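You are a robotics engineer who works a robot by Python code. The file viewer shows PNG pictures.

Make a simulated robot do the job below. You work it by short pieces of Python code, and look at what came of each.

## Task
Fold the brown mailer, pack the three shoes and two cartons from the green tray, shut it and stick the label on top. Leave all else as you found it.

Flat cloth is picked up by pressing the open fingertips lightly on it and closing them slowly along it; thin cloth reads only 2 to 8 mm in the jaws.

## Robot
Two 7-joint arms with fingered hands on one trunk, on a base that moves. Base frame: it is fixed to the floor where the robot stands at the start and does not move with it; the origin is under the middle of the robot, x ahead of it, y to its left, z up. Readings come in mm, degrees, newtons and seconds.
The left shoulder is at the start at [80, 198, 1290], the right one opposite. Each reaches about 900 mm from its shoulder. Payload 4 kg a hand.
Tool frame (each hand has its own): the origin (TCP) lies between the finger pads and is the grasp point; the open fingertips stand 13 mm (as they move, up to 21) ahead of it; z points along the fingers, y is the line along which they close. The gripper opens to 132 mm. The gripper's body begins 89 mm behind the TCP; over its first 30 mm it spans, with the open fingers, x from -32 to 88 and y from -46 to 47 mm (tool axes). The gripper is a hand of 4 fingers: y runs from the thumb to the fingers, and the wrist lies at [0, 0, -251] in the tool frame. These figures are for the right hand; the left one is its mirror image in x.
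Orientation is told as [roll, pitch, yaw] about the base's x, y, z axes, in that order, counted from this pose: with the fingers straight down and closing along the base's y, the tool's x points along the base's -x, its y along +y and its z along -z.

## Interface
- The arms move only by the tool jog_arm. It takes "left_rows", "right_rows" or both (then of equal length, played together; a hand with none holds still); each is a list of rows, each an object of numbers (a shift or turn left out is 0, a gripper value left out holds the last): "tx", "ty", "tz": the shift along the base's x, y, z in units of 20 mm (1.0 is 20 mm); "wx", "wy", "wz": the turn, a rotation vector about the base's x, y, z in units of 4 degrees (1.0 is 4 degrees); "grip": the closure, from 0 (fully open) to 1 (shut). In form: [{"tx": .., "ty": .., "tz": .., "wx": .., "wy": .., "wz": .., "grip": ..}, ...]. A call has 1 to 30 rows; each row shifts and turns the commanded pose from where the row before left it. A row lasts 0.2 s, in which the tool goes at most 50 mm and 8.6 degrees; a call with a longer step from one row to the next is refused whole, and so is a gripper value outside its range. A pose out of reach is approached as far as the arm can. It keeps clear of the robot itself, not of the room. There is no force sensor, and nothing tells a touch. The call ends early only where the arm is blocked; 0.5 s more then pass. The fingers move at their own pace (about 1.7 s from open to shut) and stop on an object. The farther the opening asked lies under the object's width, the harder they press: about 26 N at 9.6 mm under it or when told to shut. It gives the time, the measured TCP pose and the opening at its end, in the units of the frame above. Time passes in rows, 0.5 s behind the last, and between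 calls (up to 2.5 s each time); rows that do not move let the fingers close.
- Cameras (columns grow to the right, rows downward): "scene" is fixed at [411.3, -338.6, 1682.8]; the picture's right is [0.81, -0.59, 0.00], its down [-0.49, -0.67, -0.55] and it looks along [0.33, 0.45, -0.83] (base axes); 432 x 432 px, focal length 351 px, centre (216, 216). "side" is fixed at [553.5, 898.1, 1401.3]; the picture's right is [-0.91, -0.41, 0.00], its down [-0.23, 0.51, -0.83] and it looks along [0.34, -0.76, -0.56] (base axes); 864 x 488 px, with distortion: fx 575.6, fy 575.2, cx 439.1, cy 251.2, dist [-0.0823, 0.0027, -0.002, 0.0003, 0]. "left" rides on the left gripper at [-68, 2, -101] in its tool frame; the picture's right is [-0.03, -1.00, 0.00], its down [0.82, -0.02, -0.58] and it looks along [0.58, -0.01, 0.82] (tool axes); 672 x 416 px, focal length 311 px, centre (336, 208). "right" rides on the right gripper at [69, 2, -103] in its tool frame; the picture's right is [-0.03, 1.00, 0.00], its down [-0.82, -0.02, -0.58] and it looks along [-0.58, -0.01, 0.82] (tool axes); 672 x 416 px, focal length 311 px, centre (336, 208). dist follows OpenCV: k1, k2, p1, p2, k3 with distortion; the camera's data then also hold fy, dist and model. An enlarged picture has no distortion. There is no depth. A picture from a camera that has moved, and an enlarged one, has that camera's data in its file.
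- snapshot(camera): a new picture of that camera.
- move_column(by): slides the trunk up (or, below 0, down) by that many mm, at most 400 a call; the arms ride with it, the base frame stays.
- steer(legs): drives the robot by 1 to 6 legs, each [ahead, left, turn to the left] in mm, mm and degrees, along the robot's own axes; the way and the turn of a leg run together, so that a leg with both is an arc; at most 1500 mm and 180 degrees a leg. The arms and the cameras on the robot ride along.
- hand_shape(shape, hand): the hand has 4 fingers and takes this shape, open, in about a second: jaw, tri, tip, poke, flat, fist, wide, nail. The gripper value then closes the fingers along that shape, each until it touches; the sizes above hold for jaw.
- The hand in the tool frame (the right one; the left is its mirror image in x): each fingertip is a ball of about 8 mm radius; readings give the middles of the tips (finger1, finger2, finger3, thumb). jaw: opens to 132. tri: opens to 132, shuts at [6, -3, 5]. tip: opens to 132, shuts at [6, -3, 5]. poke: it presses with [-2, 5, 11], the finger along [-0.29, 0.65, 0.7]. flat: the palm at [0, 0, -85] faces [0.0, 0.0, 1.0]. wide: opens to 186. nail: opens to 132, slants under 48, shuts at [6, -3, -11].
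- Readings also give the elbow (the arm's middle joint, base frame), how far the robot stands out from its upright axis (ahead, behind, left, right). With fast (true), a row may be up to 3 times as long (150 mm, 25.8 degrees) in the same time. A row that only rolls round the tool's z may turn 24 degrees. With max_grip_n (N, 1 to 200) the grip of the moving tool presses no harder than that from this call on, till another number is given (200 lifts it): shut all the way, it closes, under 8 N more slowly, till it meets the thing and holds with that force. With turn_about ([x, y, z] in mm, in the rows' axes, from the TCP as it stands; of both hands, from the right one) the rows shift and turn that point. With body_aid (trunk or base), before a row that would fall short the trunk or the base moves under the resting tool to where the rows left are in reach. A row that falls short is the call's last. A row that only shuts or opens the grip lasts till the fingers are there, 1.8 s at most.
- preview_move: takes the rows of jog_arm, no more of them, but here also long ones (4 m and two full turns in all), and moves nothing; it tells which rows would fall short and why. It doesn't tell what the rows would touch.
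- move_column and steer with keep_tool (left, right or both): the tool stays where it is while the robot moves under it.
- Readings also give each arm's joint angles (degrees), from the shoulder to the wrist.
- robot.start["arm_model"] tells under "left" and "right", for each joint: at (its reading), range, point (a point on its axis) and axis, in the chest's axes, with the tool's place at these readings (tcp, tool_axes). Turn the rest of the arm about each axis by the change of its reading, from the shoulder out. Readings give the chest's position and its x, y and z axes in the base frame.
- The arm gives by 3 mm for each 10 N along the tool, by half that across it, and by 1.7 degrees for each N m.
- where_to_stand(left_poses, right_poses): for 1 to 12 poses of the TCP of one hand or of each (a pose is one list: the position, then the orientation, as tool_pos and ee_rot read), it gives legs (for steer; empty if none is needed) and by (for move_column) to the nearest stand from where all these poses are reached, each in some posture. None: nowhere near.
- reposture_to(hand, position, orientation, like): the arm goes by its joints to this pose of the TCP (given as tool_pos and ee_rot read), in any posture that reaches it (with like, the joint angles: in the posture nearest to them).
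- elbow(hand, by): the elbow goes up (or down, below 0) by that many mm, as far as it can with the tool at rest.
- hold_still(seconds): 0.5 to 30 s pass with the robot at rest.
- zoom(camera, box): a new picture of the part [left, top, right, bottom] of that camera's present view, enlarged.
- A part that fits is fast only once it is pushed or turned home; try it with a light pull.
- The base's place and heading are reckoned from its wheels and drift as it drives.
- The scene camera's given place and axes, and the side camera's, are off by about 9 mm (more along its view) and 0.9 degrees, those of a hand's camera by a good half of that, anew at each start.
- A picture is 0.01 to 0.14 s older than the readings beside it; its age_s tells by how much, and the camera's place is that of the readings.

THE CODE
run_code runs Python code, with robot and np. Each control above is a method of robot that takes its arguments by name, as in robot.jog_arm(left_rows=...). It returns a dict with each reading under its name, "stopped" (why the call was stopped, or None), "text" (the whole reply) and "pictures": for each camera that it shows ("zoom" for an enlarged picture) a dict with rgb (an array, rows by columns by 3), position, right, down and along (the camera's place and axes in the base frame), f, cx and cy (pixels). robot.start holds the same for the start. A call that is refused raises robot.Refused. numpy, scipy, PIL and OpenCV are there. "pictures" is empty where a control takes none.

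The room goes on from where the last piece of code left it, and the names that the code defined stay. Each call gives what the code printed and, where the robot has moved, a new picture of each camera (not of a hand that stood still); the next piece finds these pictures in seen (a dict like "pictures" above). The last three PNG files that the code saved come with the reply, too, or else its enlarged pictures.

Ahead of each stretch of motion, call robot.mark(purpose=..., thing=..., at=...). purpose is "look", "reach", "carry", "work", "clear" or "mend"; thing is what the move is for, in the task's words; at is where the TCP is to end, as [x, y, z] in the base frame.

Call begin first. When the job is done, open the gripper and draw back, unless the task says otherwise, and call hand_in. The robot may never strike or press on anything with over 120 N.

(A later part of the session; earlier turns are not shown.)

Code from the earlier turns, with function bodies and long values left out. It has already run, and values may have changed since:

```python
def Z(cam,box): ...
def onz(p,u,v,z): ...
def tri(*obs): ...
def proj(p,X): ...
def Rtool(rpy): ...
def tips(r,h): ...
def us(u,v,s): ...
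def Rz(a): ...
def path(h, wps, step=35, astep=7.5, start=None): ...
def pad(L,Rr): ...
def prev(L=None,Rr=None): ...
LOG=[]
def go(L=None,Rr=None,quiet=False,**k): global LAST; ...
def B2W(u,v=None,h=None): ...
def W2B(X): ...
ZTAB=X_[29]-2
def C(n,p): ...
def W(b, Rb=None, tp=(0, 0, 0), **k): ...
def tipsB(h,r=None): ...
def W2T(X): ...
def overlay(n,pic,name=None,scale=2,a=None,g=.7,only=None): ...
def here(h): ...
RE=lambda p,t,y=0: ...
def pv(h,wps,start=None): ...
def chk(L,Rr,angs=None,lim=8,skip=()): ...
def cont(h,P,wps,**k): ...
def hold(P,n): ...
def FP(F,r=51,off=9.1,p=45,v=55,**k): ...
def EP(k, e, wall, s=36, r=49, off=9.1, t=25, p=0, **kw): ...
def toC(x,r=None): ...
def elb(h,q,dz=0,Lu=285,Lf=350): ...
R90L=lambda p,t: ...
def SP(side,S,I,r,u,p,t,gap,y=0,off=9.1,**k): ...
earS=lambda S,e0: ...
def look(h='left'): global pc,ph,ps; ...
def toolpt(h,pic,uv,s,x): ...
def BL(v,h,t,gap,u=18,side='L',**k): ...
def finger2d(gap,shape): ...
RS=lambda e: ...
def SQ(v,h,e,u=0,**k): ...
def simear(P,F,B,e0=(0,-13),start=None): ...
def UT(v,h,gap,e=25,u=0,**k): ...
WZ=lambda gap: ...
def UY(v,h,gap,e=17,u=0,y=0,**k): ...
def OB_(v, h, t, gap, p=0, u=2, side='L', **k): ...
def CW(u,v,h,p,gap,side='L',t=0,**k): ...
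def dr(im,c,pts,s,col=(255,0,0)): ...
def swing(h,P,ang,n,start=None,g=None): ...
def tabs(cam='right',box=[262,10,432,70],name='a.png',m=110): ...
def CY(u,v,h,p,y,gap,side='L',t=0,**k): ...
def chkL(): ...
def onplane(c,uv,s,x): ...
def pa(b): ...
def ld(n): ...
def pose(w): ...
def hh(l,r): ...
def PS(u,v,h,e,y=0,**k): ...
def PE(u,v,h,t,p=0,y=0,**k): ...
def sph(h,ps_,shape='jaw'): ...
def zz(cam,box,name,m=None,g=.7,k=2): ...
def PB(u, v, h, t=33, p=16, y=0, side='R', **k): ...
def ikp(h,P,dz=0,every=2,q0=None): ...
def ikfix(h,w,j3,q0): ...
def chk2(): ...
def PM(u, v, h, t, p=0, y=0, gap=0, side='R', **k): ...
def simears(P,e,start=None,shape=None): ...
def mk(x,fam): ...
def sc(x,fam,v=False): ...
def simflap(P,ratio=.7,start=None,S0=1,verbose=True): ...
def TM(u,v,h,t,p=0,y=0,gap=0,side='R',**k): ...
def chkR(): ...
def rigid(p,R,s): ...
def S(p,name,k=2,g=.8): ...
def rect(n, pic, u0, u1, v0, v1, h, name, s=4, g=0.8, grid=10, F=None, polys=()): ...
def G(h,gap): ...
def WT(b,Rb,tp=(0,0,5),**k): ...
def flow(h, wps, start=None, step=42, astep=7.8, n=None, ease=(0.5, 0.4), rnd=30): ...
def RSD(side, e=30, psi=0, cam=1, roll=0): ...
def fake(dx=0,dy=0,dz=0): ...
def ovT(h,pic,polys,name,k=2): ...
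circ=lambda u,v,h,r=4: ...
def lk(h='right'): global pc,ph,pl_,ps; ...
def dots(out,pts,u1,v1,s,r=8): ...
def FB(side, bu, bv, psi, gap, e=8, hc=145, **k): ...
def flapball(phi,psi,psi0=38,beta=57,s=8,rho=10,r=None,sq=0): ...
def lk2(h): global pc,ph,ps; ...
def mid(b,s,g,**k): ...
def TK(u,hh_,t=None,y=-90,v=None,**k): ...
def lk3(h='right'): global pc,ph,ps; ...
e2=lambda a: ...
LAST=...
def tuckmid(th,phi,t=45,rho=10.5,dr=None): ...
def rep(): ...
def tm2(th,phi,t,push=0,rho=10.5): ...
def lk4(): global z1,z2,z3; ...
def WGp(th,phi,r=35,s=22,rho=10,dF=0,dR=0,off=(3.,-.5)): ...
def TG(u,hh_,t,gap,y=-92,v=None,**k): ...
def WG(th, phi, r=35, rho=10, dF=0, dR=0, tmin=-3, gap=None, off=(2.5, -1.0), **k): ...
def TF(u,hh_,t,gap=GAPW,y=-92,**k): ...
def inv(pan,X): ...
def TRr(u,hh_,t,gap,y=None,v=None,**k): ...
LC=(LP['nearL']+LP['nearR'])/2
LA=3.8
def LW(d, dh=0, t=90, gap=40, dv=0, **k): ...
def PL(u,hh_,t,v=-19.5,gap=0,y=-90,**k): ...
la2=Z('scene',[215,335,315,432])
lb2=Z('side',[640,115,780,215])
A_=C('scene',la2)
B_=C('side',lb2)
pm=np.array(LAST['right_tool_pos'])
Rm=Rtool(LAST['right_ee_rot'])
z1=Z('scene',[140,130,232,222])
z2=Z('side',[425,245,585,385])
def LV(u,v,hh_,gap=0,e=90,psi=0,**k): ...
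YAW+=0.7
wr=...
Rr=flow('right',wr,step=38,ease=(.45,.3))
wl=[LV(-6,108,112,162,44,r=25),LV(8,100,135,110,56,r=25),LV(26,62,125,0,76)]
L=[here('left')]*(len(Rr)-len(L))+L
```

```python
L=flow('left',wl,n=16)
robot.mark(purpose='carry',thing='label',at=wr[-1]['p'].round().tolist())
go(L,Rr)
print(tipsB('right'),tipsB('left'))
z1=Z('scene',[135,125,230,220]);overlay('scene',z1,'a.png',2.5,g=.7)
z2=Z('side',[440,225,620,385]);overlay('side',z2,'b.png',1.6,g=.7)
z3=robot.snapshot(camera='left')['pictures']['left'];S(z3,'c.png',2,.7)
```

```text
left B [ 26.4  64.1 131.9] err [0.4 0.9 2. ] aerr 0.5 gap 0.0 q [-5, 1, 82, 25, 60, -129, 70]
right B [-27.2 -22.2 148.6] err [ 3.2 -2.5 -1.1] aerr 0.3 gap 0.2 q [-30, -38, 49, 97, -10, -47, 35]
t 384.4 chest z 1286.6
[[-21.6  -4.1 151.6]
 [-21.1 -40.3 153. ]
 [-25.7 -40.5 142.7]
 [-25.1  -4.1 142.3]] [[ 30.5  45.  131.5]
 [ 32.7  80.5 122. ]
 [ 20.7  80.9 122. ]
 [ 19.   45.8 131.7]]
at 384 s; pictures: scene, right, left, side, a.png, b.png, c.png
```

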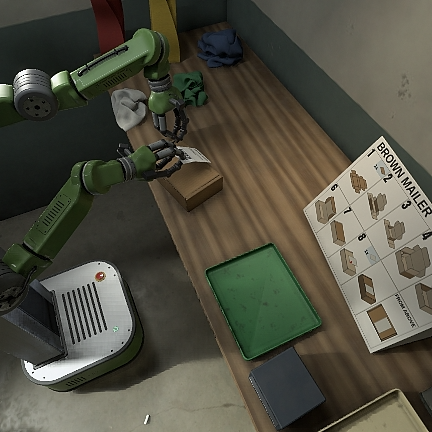

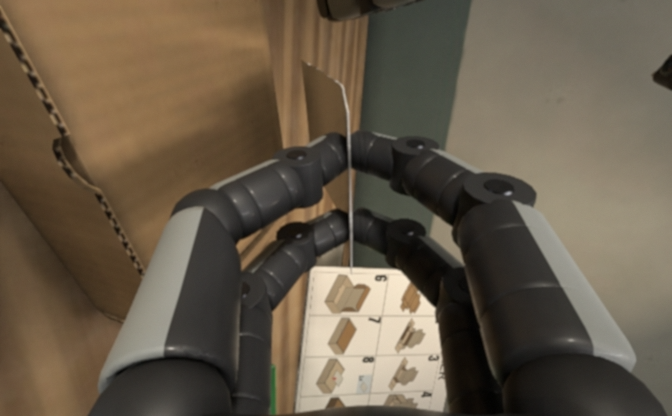

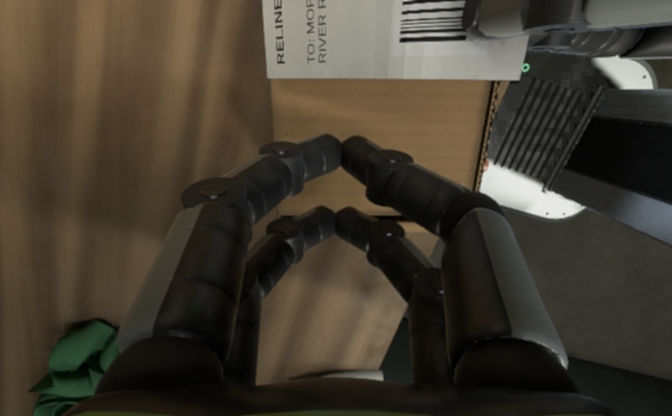

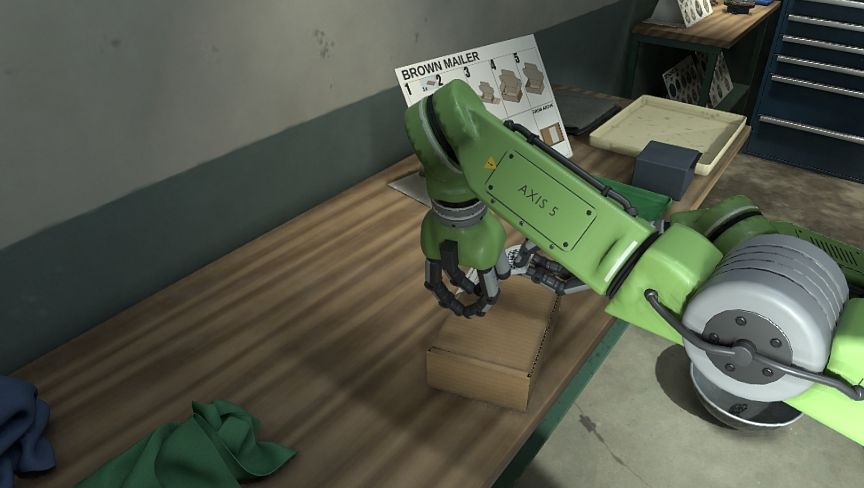

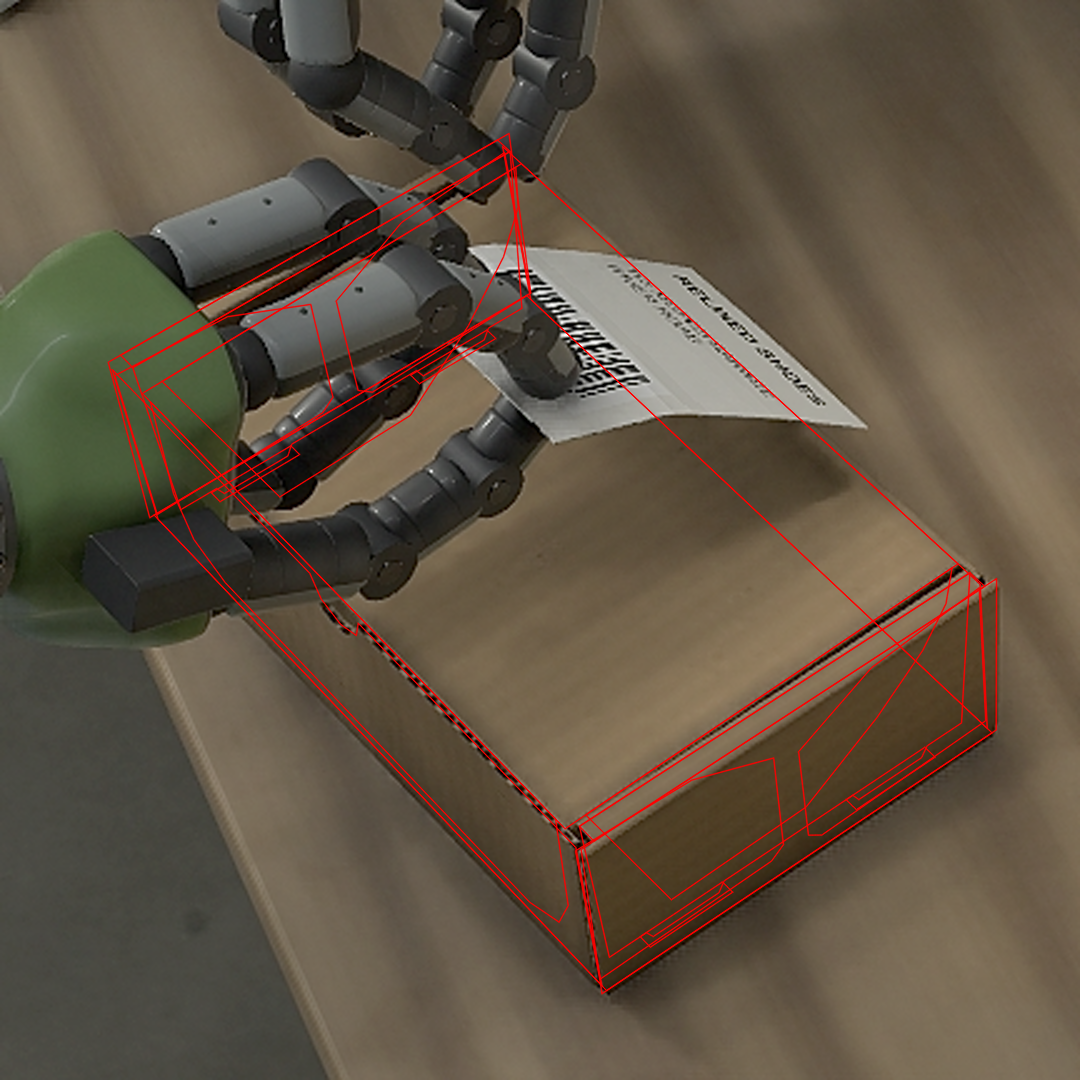

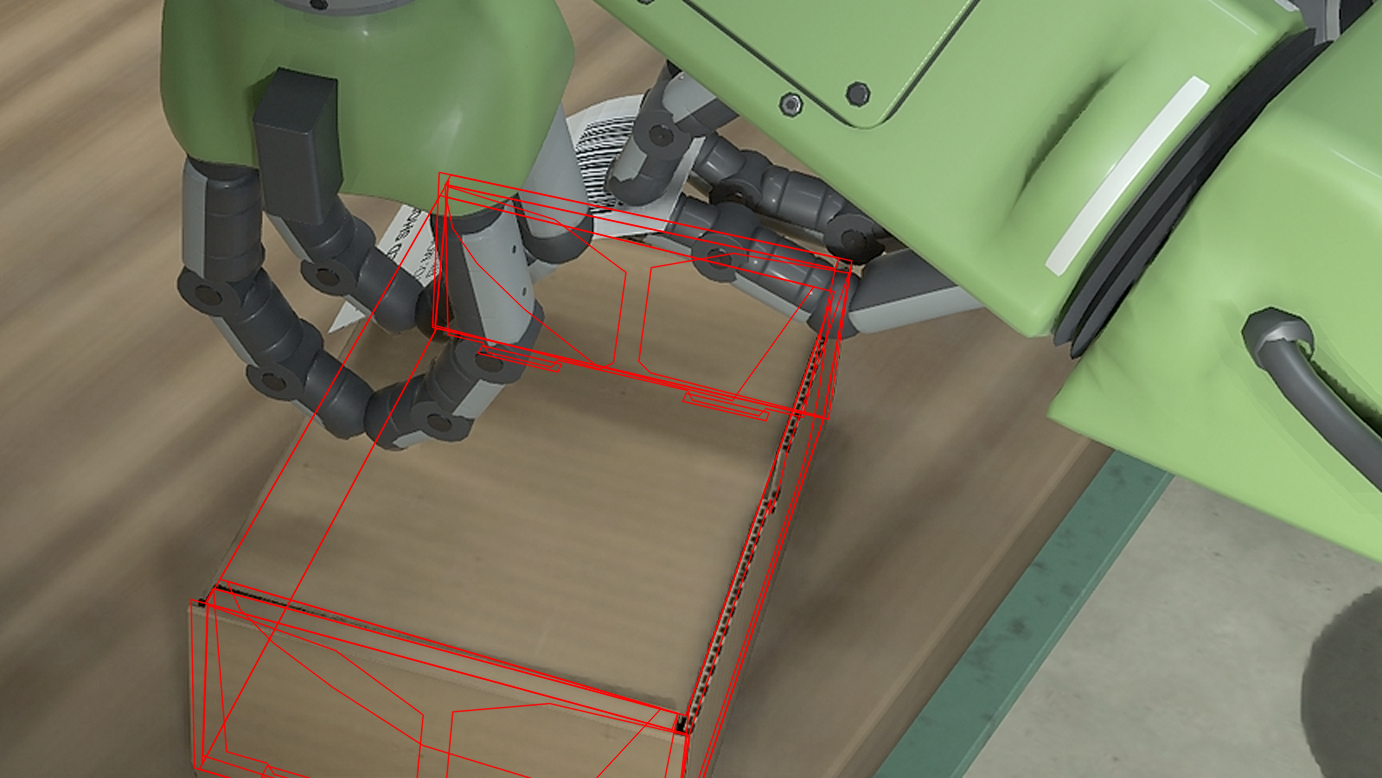

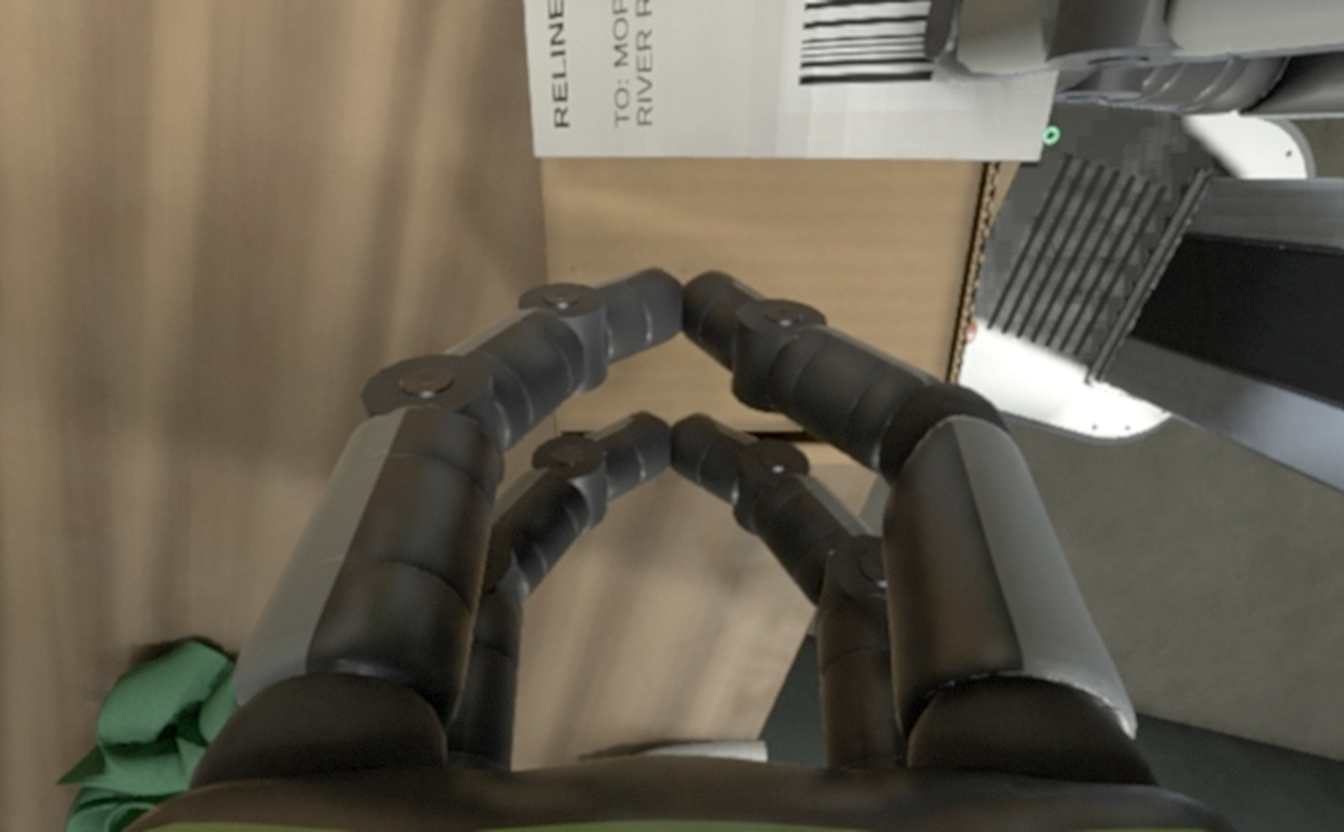

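```python
A_=C('scene',z1);B_=C('side',z2);Lc=C('left',z3)
X,e=tri((A_,*us(692,268,2.5)),(B_,*us(328,333,1.6)));fl=W2B(X);print('farL',fl.round(1),np.round(e,1))
print('farR on same height',W2B(onz(A_,*us(867,429,2.5),X[2])).round(1))
print('farL left cam',W2B(onz(Lc,*us(535,157,2),X[2])).round(1))
pm=np.array(LAST['right_tool_pos']);Rm=Rtool(LAST['right_ee_rot']);print('tool',(Rm.T@(X-pm)).round(1))
nr=W2B(onz(A_,*us(555,443,2.5),B2W((0,0,149))[2]));print('nearR',nr)
# lid edges as seen by the scene camera
for nm,px,hh_ in[('back edge',(900,505),65.3),('back edge',(560,195),65.3),('front wall top',(480,742),64.2),('right wall back corner',(997,580),65.5)]:print(nm,W2B(onz(A_,*us(*px,2.5),ZTAB+hh_)).round(1))
for nm,px in[('back',(255,515)),('back',(215,585)),('front',(690,720)),('front',(790,440))]:print(nm,W2B(onz(B_,*us(*px,1.6),ZTAB+65)).round(1))
for nm,px in[('back',(543,180)),('back',(556,425)),('front',(988,170)),('front',(955,375))]:print('leftcam',nm,W2B(onz(Lc,*us(*px,2),ZTAB+65)).round(1))
X2,e=tri((A_,*us(503,172,2.5)),(B_,*us(420,307,1.6)));print('left tips right pair',W2B(X2).round(1),e)
```

```text
farL [62.7 13.4 87.8] [0.1 0.1]
farR on same height [ 62.1 -61.5  87.8]
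farL left cam [59.1 13.6 87.8]
tool [ 35.3 -26.1 105.4]
nearR [-31.3 -60.6 149. ]
back edge [ 64.2 -71.7  65.3]
back edge [63.9 77.7 65.3]
front wall top [-66.5 -63.1  64.2]
right wall back corner [  67.1 -107.9   65.5]
back [63.5 69.7 65. ]
back [63.5 99.6 65. ]
front [-67.1 102.1  65. ]
front [-67.7 -15.   65. ]
leftcam back [61.5 19.  65. ]
leftcam back [61.5 95.4 65. ]
leftcam front [-67.9  14.   65. ]
leftcam front [-69.4  76.3  65. ]
left tips right pair [ 26.   41.2 126.4] [1.1390332958473015, 1.139033295847187]
at 384 s; pictures: none, as the robot has not moved
```

```python
ws=[PL(-30.5,138,70,v=-16,n=1),PL(-31.9,129,70,v=-15,n=1),PL(-32,124.5,70,v=-15,n=1),PL(-37,117,70,v=-15,n=1),PL(-41.5,108.5,70,v=-15,n=1),PL(-44,102,70,v=-15,n=1),PL(-44.7,99.5,70,v=-15,n=1)]
Rr=path('right',ws)
L=[here('left')]*3+flow('left',[LV(30,5,120,0,86,r=20),LV(30,-19.5,98,0,90)],n=6)
print([hh(l,r) for l,r in zip(*pad(L,Rr))]);chk(L,Rr,lim=4);prev(L,Rr)
robot.mark(purpose='carry',thing='label',at=ws[-1]['p'].round().tolist())
go(L,Rr)
print(tipsB('right'),tipsB('left'))
z1=Z('scene',[150,140,230,220]);S(z1,'a.png',2.5,.7)
z2=Z('side',[440,235,600,355]);S(z2,'b.png',1.6,.7)
z4=robot.snapshot(camera='right')['pictures']['right'];S(z4,'c.png',2,.7)
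```

```text
[(np.float64(40.1), 'mid-c', 'ball+c'), (np.float64(41.4), 'dip-c', 'ball+c'), (np.float64(42.5), 'dip-c', 'ball+c'), (np.float64(39.1), 'dip-c', 'ball+c'), (np.float64(38.8), 'dip-c', 'ball+c'), (np.float64(41.5), 'pip-c', 'dip+c'), (np.float64(40.0), 'pip-o', 'dip+c'), (np.float64(34.1), 'pip-o', 'dip+c'), (np.float64(30.8), 'pip-c', 'dist+o')]
every row is in reach
left fingertips at the last pose, as now bent (base frame): [[786.0, 269.0, 919.0], [785.0, 305.0, 918.0], [774.0, 304.0, 919.0], [775.0, 268.0, 919.0]]
right fingertips at the last pose, as now bent (base frame): [[710.0, 304.0, 923.0], [712.0, 268.0, 924.0], [708.0, 267.0, 914.0], [706.0, 303.0, 914.0]]
left B [ 28.3 -17.9 103.6] err [-1.8  1.5  0.6] aerr 0.4 gap 0.0 q [-20, 24, 62, 15, 44, -125, 78]
right B [-47.5 -18.1 100.6] err [ 2.  -3.  -0.6] aerr 0.3 gap 0.2 q [-32, -38, 43, 96, -19, -40, 42]
t 386.9 chest z 1286.6
[[-42.   -0.  103.6]
 [-41.4 -36.2 105. ]
 [-46.  -36.4  94.7]
 [-45.4  -0.   94.3]] [[ 31.4 -36.   98. ]
 [ 32.1   0.1  99.2]
 [ 23.2  -0.   99.3]
 [ 22.8 -36.4  99.6]]
at 387 s; pictures: scene, right, left, side, a.png, b.png, c.png
```

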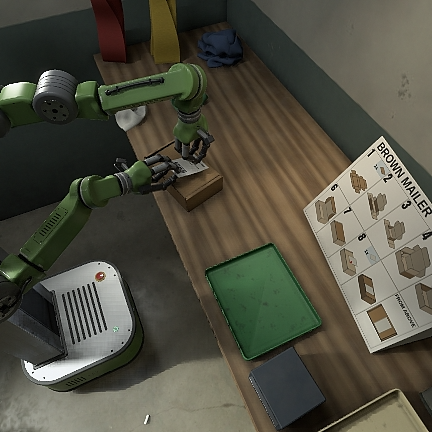

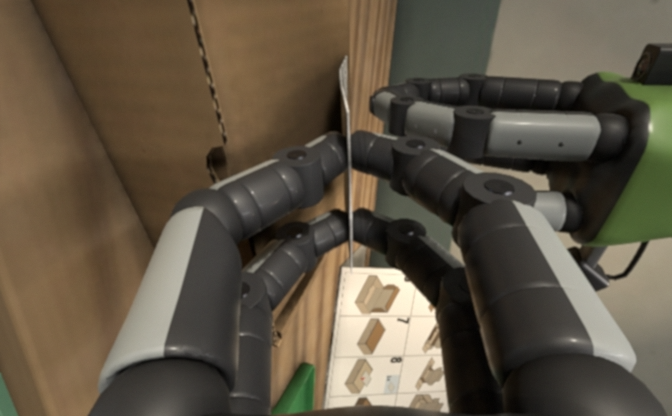

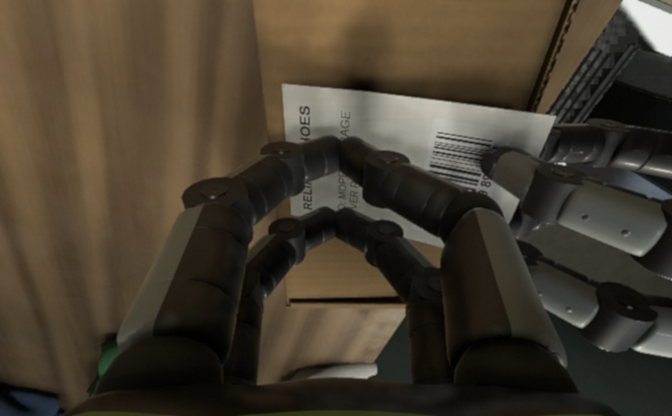

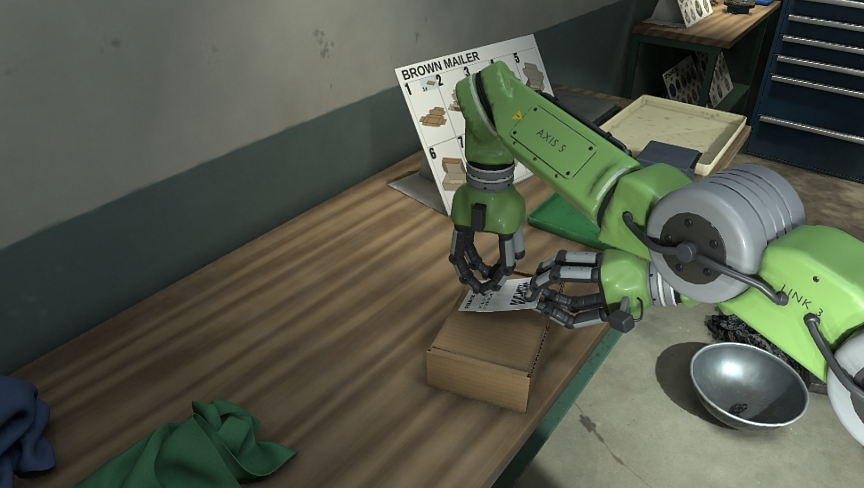

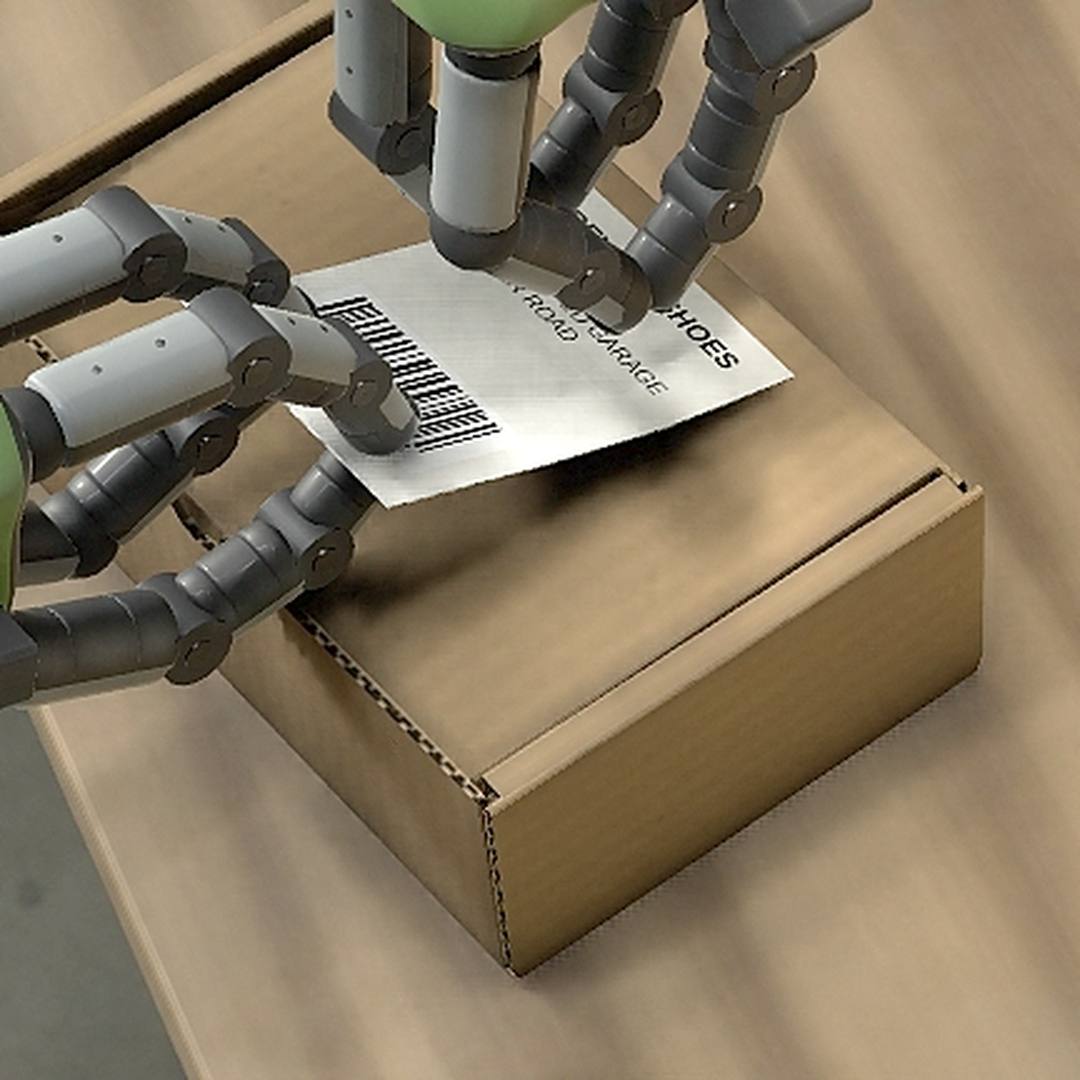

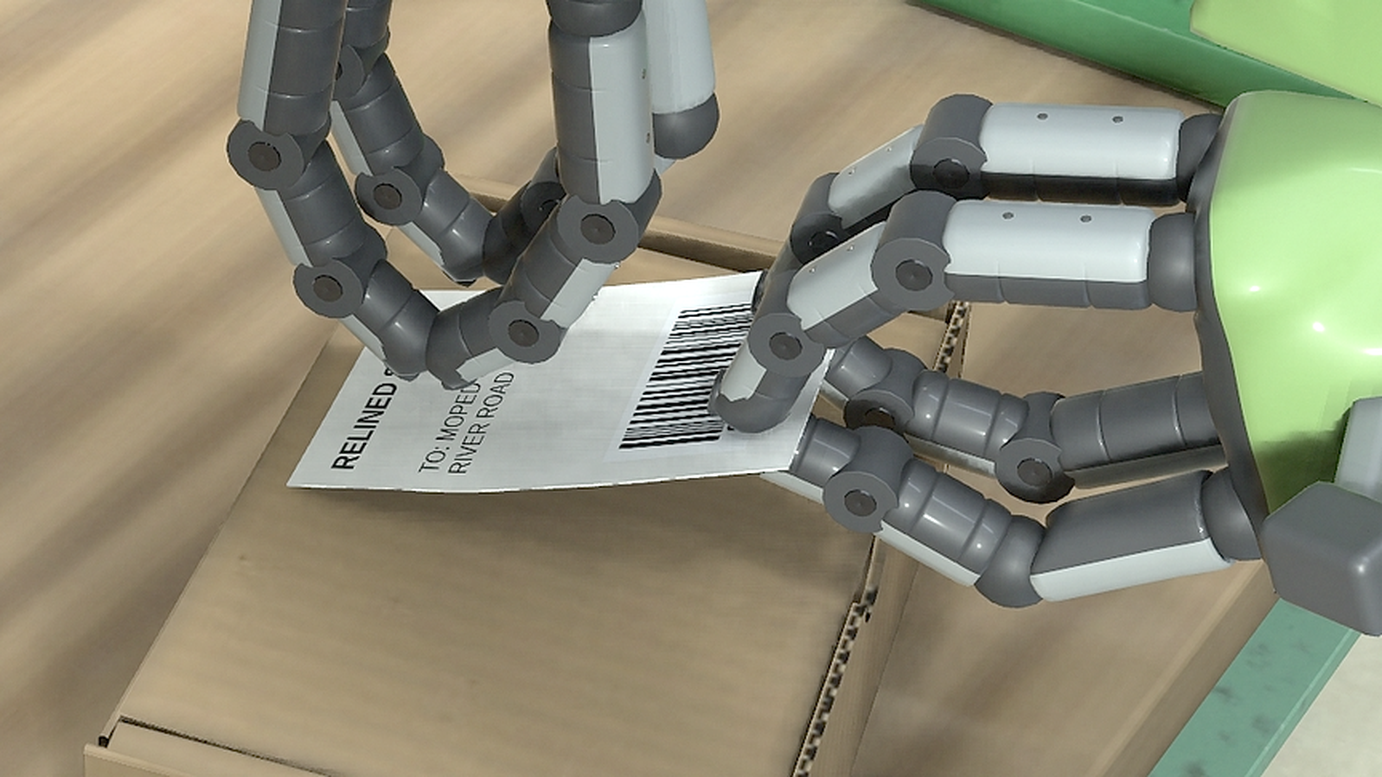

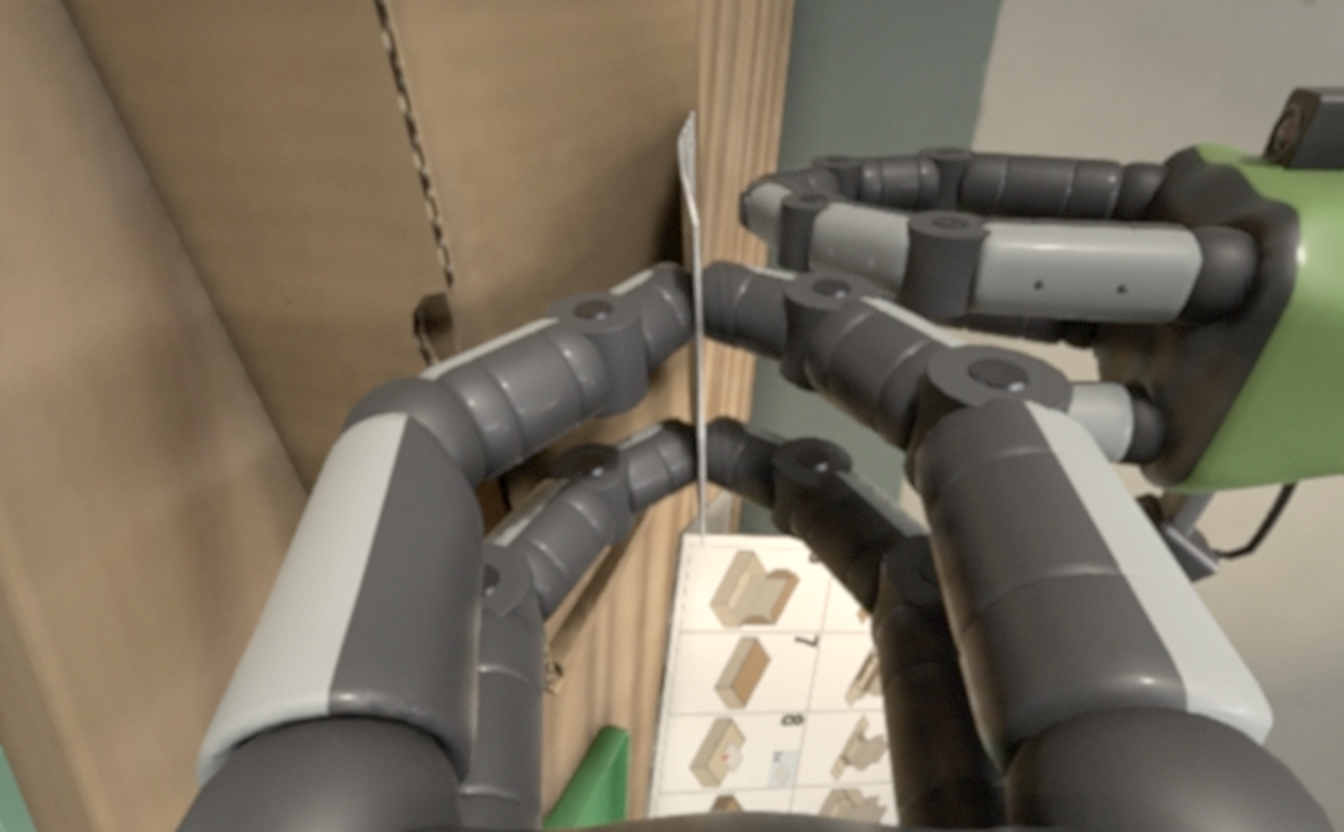

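```python
A_=C('scene',z1);B_=C('side',z2)
print('farR',W2B(onz(A_,*us(794,377,2.5),ZTAB+65.5)).round(1),'farL',W2B(onz(B_,*us(287,486,1.6),ZTAB+65.5)).round(1))
print('nearR',W2B(onz(A_,*us(386,508,2.5),ZTAB+100)).round(1),'nearL',W2B(onz(B_,*us(789,470,1.6),ZTAB+100)).round(1))
print('back',W2B(onz(A_,*us(850,382,2.5),ZTAB+65.3)).round(1),W2B(onz(B_,*us(243,487,1.6),ZTAB+65.3)).round(1))
X,e=tri((A_,*us(628,328,2.5)),(B_,*us(488,283,1.6)));print('left front-right nail',W2B(X).round(1),e)
```

```text
farR [ 55.6 -56.9  65.5] farL [56.6 20.  65.5]
nearR [-50.4 -54.1 100. ] nearL [-50.2  17.9 100. ]
back [ 64.3 -66.   65.3] [65.5 23.5 65.3]
left front-right nail [ 27.9 -37.   86.9] [2.15872346430646, 2.158723464306262]
at 387 s; pictures: none, as the robot has not moved
```

```python
ws=[LV(33,-19.5,88,n=1),LV(35,-19.5,80,n=1),LV(35,-19.5,75.5,n=1),LV(35,-19.5,72.5,n=1)]
robot.mark(purpose='work',thing='label',at=ws[-1]['p'].round().tolist())
go(path('left',ws),None)
print(tipsB('left'))
z1=Z('scene',[150,140,230,220]);S(z1,'a.png',2.5,.7)
z2=Z('side',[440,235,600,355]);S(z2,'b.png',1.6,.7)
z4=Z('right',[260,20,460,200]);S(z4,'c.png',2,.7)
```

```text
left B [ 34.  -18.5  81.2] err [-1.1  0.9  3.7] aerr 0.4 gap 0.0 q [-19, 25, 58, 16, 41, -121, 75]
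right B [-47.6 -18.1 100.6] err [ 1.9 -3.  -0.6] aerr 0.3 gap 0.2 q [-32, -38, 43, 96, -19, -40, 42]
t 388.2 chest z 1286.7
[[ 37.1 -36.7  75.6]
 [ 37.8  -0.6  76.8]
 [ 28.9  -0.7  76.9]
 [ 28.5 -37.1  77.2]]
at 388 s; pictures: scene, left, side, a.png, b.png, c.png
```

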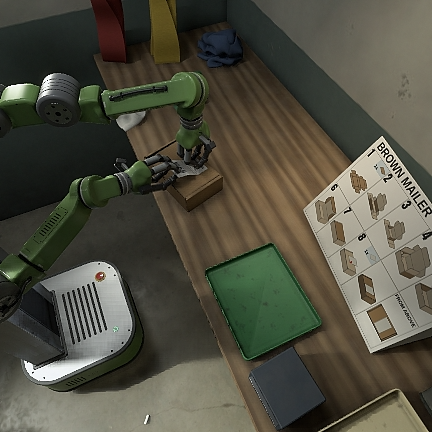

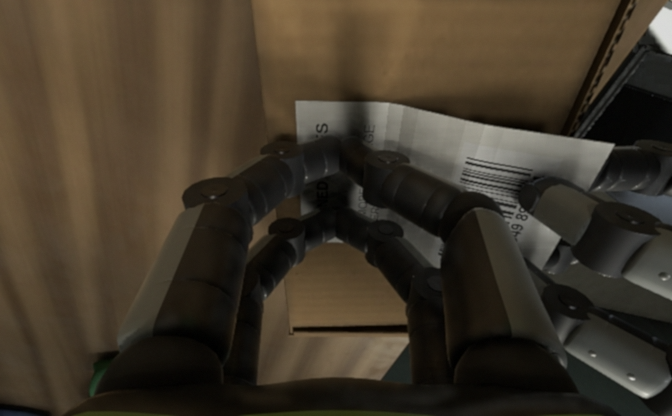

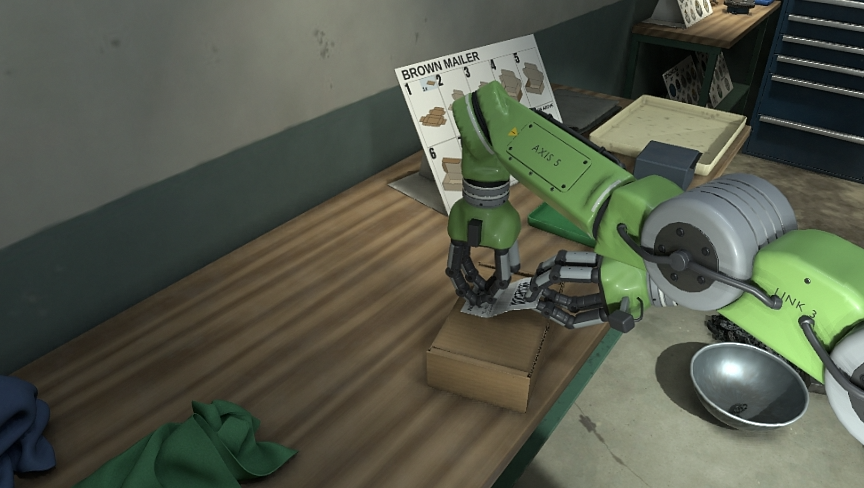

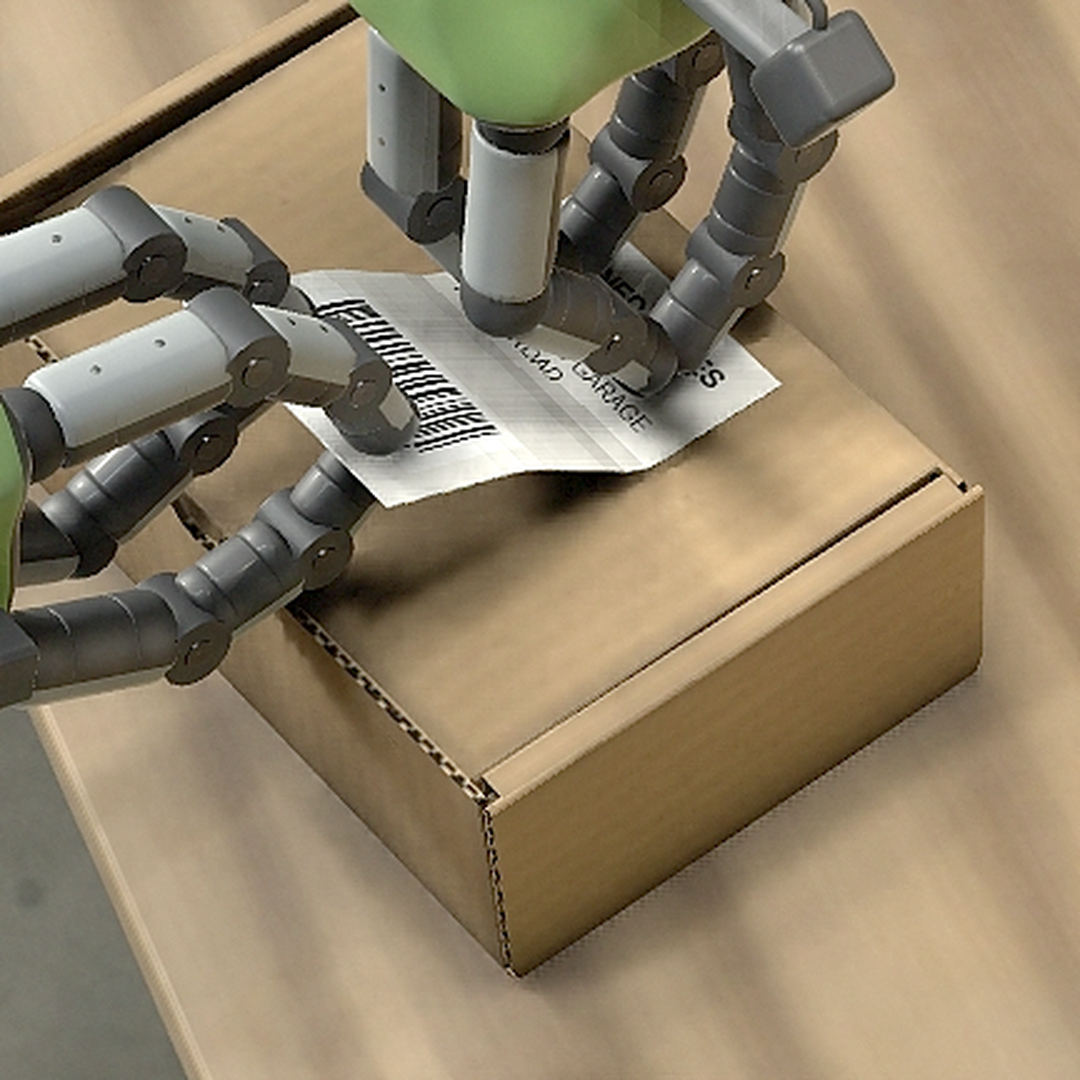

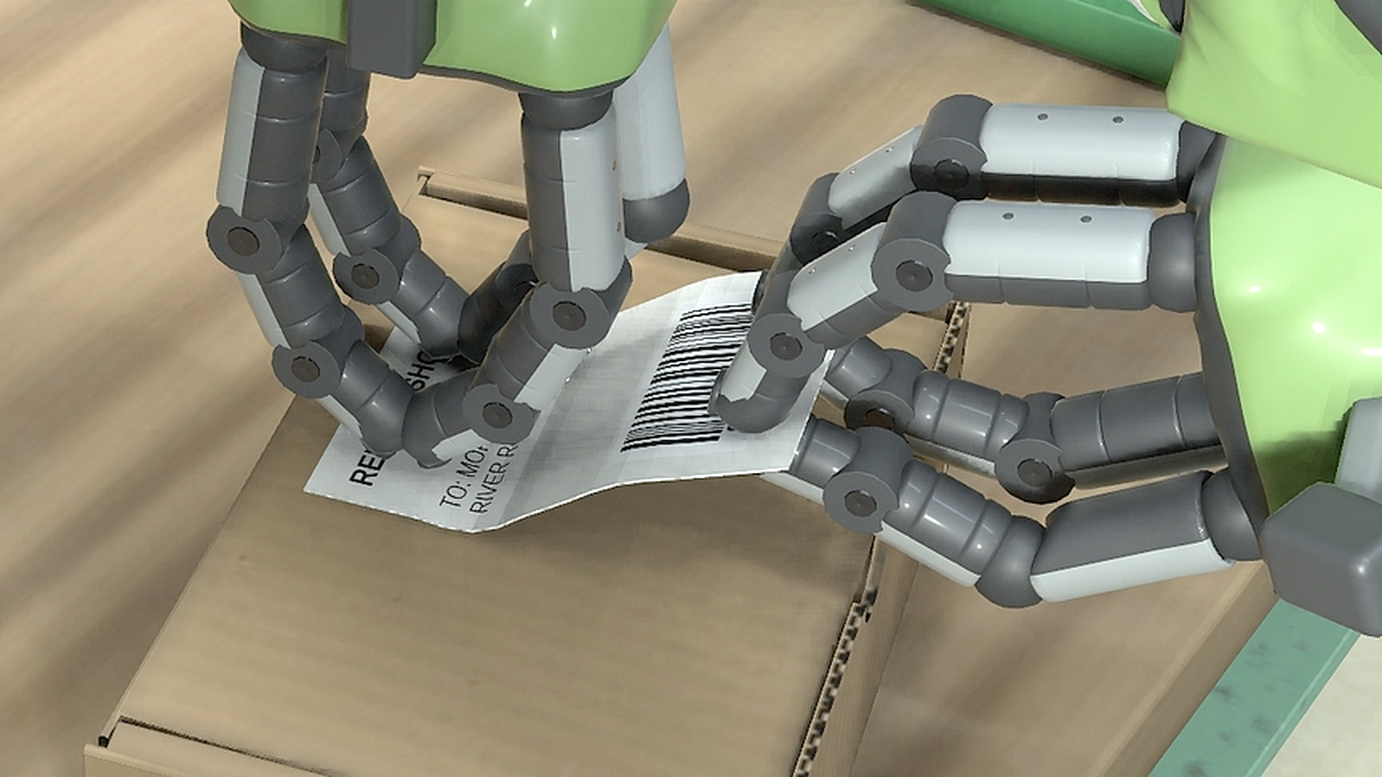

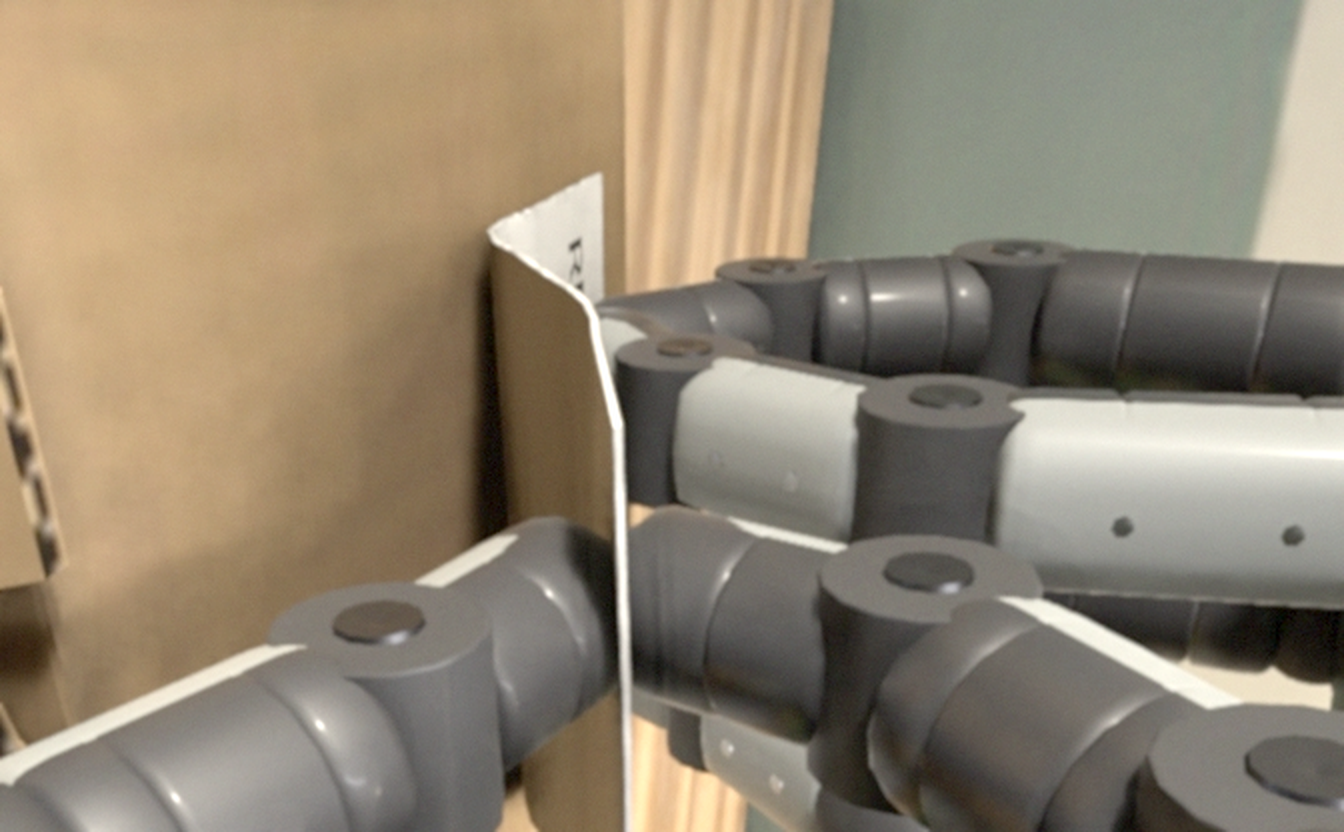

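```python
A_=C('scene',z1);B_=C('side',z2)
for nm,px in[('front-left nail',(432,467)),('rear-left nail',(381,456)),('farL',(303,490)),('flat till',(474,532))]:print(nm,W2B(onz(B_,*us(*px,1.6),ZTAB+65)).round(1))
for nm,px in[('front-right nail',(655,393)),('farR',(781,384)),('flat till',(650,468))]:print(nm,W2B(onz(A_,*us(*px,2.5),ZTAB+65)).round(1))
for nm,pic,s in(('scene',z1,2.5),('side',z2,1.6)):print(nm,((proj(C(nm,pic),tips(LAST,'left'))+.5)*s).round().tolist())
# tip depth against opening, from the readings so far
rows=[]
for r_ in LOG:
    for h_ in('left','right'):
        try:
            tt=(tips(r_,h_)-np.array(r_[h_+'_tool_pos']))@Rtool(r_[h_+'_ee_rot']);rows.append((np.abs(tt[:,1]).mean()*2,tt[:,2].mean(),r_[h_+'_finger_gap']))
        except Exception as e:pass
rows=np.array(rows[-400:])
for a in range(0,200,15):
    m=(rows[:,0]>=a)&(rows[:,0]<a+15)
    if m.any():print(a,m.sum(),np.median(rows[m],0).round(1))
```

```text
front-left nail [29.5  1.9 65. ]
rear-left nail [41.1  2.4 65. ]
farL [53.1 19.4 65. ]
flat till [14.5 19.4 65. ]
front-right nail [ 29.3 -40.2  65. ]
farR [ 52.3 -56.3  65. ]
flat till [ 15.1 -56.6  65. ]
scene [[671.0, 335.0], [574.0, 237.0], [543.0, 257.0], [641.0, 350.0]]
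side [[455.0, 321.0], [402.0, 410.0], [441.0, 418.0], [492.0, 323.0]]
0 75 [8.5 4.  0.1]
15 72 [20.4  0.8 13.5]
30 31 [41.1  4.5 25.7]
45 34 [53.7  4.9 39.3]
60 20 [61.5 -3.8 44.8]
75 3 [79.9  5.2 64.5]
90 5 [95.1  5.  80.4]
105 6 [116.2   4.9 100.4]
120 1 [129.6   5.5 115.6]
135 22 [148.2   3.7 127.4]
150 8 [154.5   2.7 138.6]
165 8 [177.9  -4.2 161.8]
195 3 [204.  -13.2 185.2]
at 388 s; pictures: none, as the robot has not moved
```

```python
w1=PL(-42.5,106.5,70,v=-15,gap=22)
R1=path('right',[dict(w1,n=2)])
wr=[PL(-72,110,69,v=-16,gap=30,r=15),PL(-105,135,58,v=-30,gap=70,r=30),PL(-125,200,40,v=-85,gap=132,y=-98)]
R2=flow('right',wr,start=R1[-1],step=30,ease=(.35,.4));print(len(R2))
prev(None,R1+R2);chk(None,R1+R2,lim=5);print([x[1] for x in ikp('right',R1+R2)])
print([hh(here('left'),r)[0] for r in R1+R2])
```

```text
7
every row is in reach
right fingertips at the last pose, as now bent (base frame): [[638.0, 229.0, 1022.0], [635.0, 193.0, 1023.0], [627.0, 194.0, 1016.0], [630.0, 230.0, 1016.0]]
0 ['R HAND:ball+o/pip-c 18']
1 ['R HAND:ball+c/pip-o 15']
[[-33, -38, 42, 96, -21, -41, 43], [-33, -38, 43, 96, -20, -42, 43], [-35, -46, 46, 103, -15, -49, 42], [-30, -53, 61, 108, 6, -77, 39], [-24, -53, 76, 103, 21, -102, 45], [-23, -53, 81, 101, 25, -109, 48]]
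[np.float64(18.0), np.float64(15.4), np.float64(28.5), np.float64(47.9), np.float64(60.7), np.float64(59.4), np.float64(56.6), np.float64(61.8), np.float64(63.6)]
at 388 s; pictures: scene, side
```

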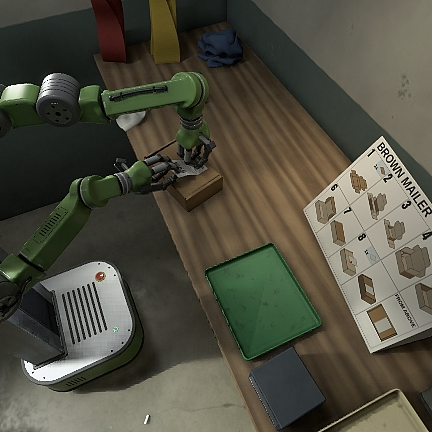

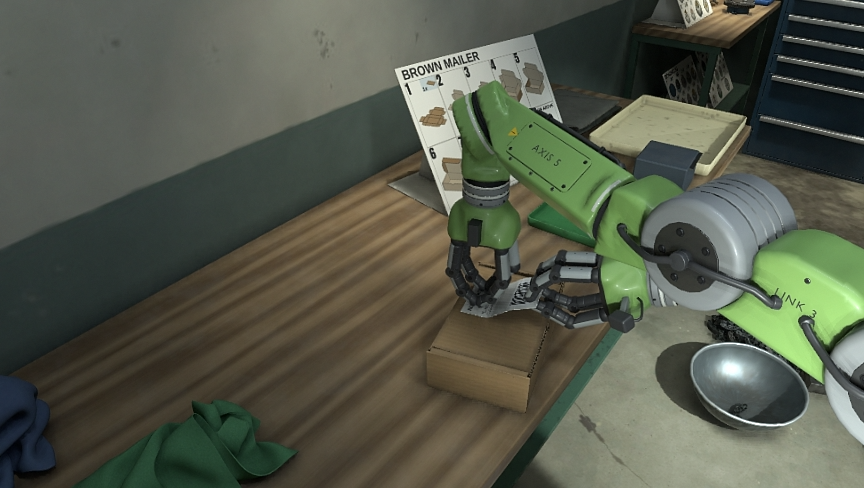

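```python
wr=[PL(-72,110,69,v=-16,gap=30,r=15),PL(-108,128,60,v=-35,gap=55,r=30),WT((10,-270,160),RE(0,32,-88),g=G('right',132))]
R2=flow('right',wr,start=R1[-1],step=36,ease=(.3,.4));print(len(R2))
r=prev(None,R1+R2);chk(None,R1+R2,lim=5);print([x[1] for x in ikp('right',R1+R2)])
if 'every row is in reach' in r['text']:
    robot.mark(purpose='clear',thing='label',at=wr[-1]['p'].round().tolist())
    go(None,R1+R2)
z1=Z('scene',[150,140,230,220]);S(z1,'a.png',2.5,.7)
z2=Z('side',[440,235,600,355]);S(z2,'b.png',1.6,.7)
z3=robot.snapshot(camera='left')['pictures']['left'];S(z3,'c.png',2,.7)
```

```text
10
every row is in reach
right fingertips at the last pose, as now bent (base frame): [[602.0, 71.0, 982.0], [596.0, 36.0, 983.0], [587.0, 38.0, 977.0], [593.0, 73.0, 977.0]]
0 ['R HAND:ball+o/pip-c 18']
1 ['R HAND:ball+c/pip-o 15']
[[-33, -38, 42, 96, -21, -41, 43], [-33, -38, 43, 96, -20, -42, 43], [-34, -47, 46, 104, -15, -49, 42], [-24, -56, 57, 110, 8, -67, 31], [-8, -59, 66, 109, 25, -83, 24], [6, -58, 76, 102, 38, -102, 24], [13, -55, 83, 95, 44, -112, 25]]
STOPPED stopped in row 11 (right hand): the arm was blocked; the commanded pose is now the measured one
time: 391.4
left_tool_pos: [785.3, 285.7, 899.3]
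left_ee_rot: [-0.1, 0.3, -87.6]
left_finger_gap: 0.0
left_shape: wide
left_fingertips: [[-18.1, 3.2, 5.5], [18.0, 3.7, 4.4], [17.8, -5.2, 4.3], [-18.6, -5.4, 3.9]]
left_joint angles: [-19.4, 24.5, 54.9, 19.8, 42.7, -123.2, 76.7]
left_elbow: [524.2, 445.8, 1139.2]
right_tool_pos: [601.0, 92.0, 977.3]
right_ee_rot: [37.4, 0.5, -98.0]
right_finger_gap: 123.7
right_shape: wide
right_fingertips: [[18.0, 70.9, 4.7], [-17.6, 69.8, 4.8], [-17.3, -71.9, 5.2], [17.4, -77.3, 3.0]]
right_joint angles: [6.9, -55.6, 74.3, 103.7, 39.3, -103.0, 23.0]
right_elbow: [185.7, 203.2, 1045.4]
right joints allow a turn about the tool's z of: [30.0, -210.0]
trunk travel left (down, up): [-697.0, 143.0]
robot x, y, heading: [197.3, 396.1, -12.1]
stands out: [659.0, 275.0, 284.0, 285.0]
chest position: [198.8, 394.8, 1286.6]
chest axes: [[0.9776, -0.2105, -0.0019], [0.2105, 0.9776, 0.0005], [0.0017, -0.0009, 1.0]]
stopped in row 11 (right hand): the arm was blocked; the commanded pose is now the measured one
at 392 s; pictures: scene, right, side, a.png, b.png, c.png
```

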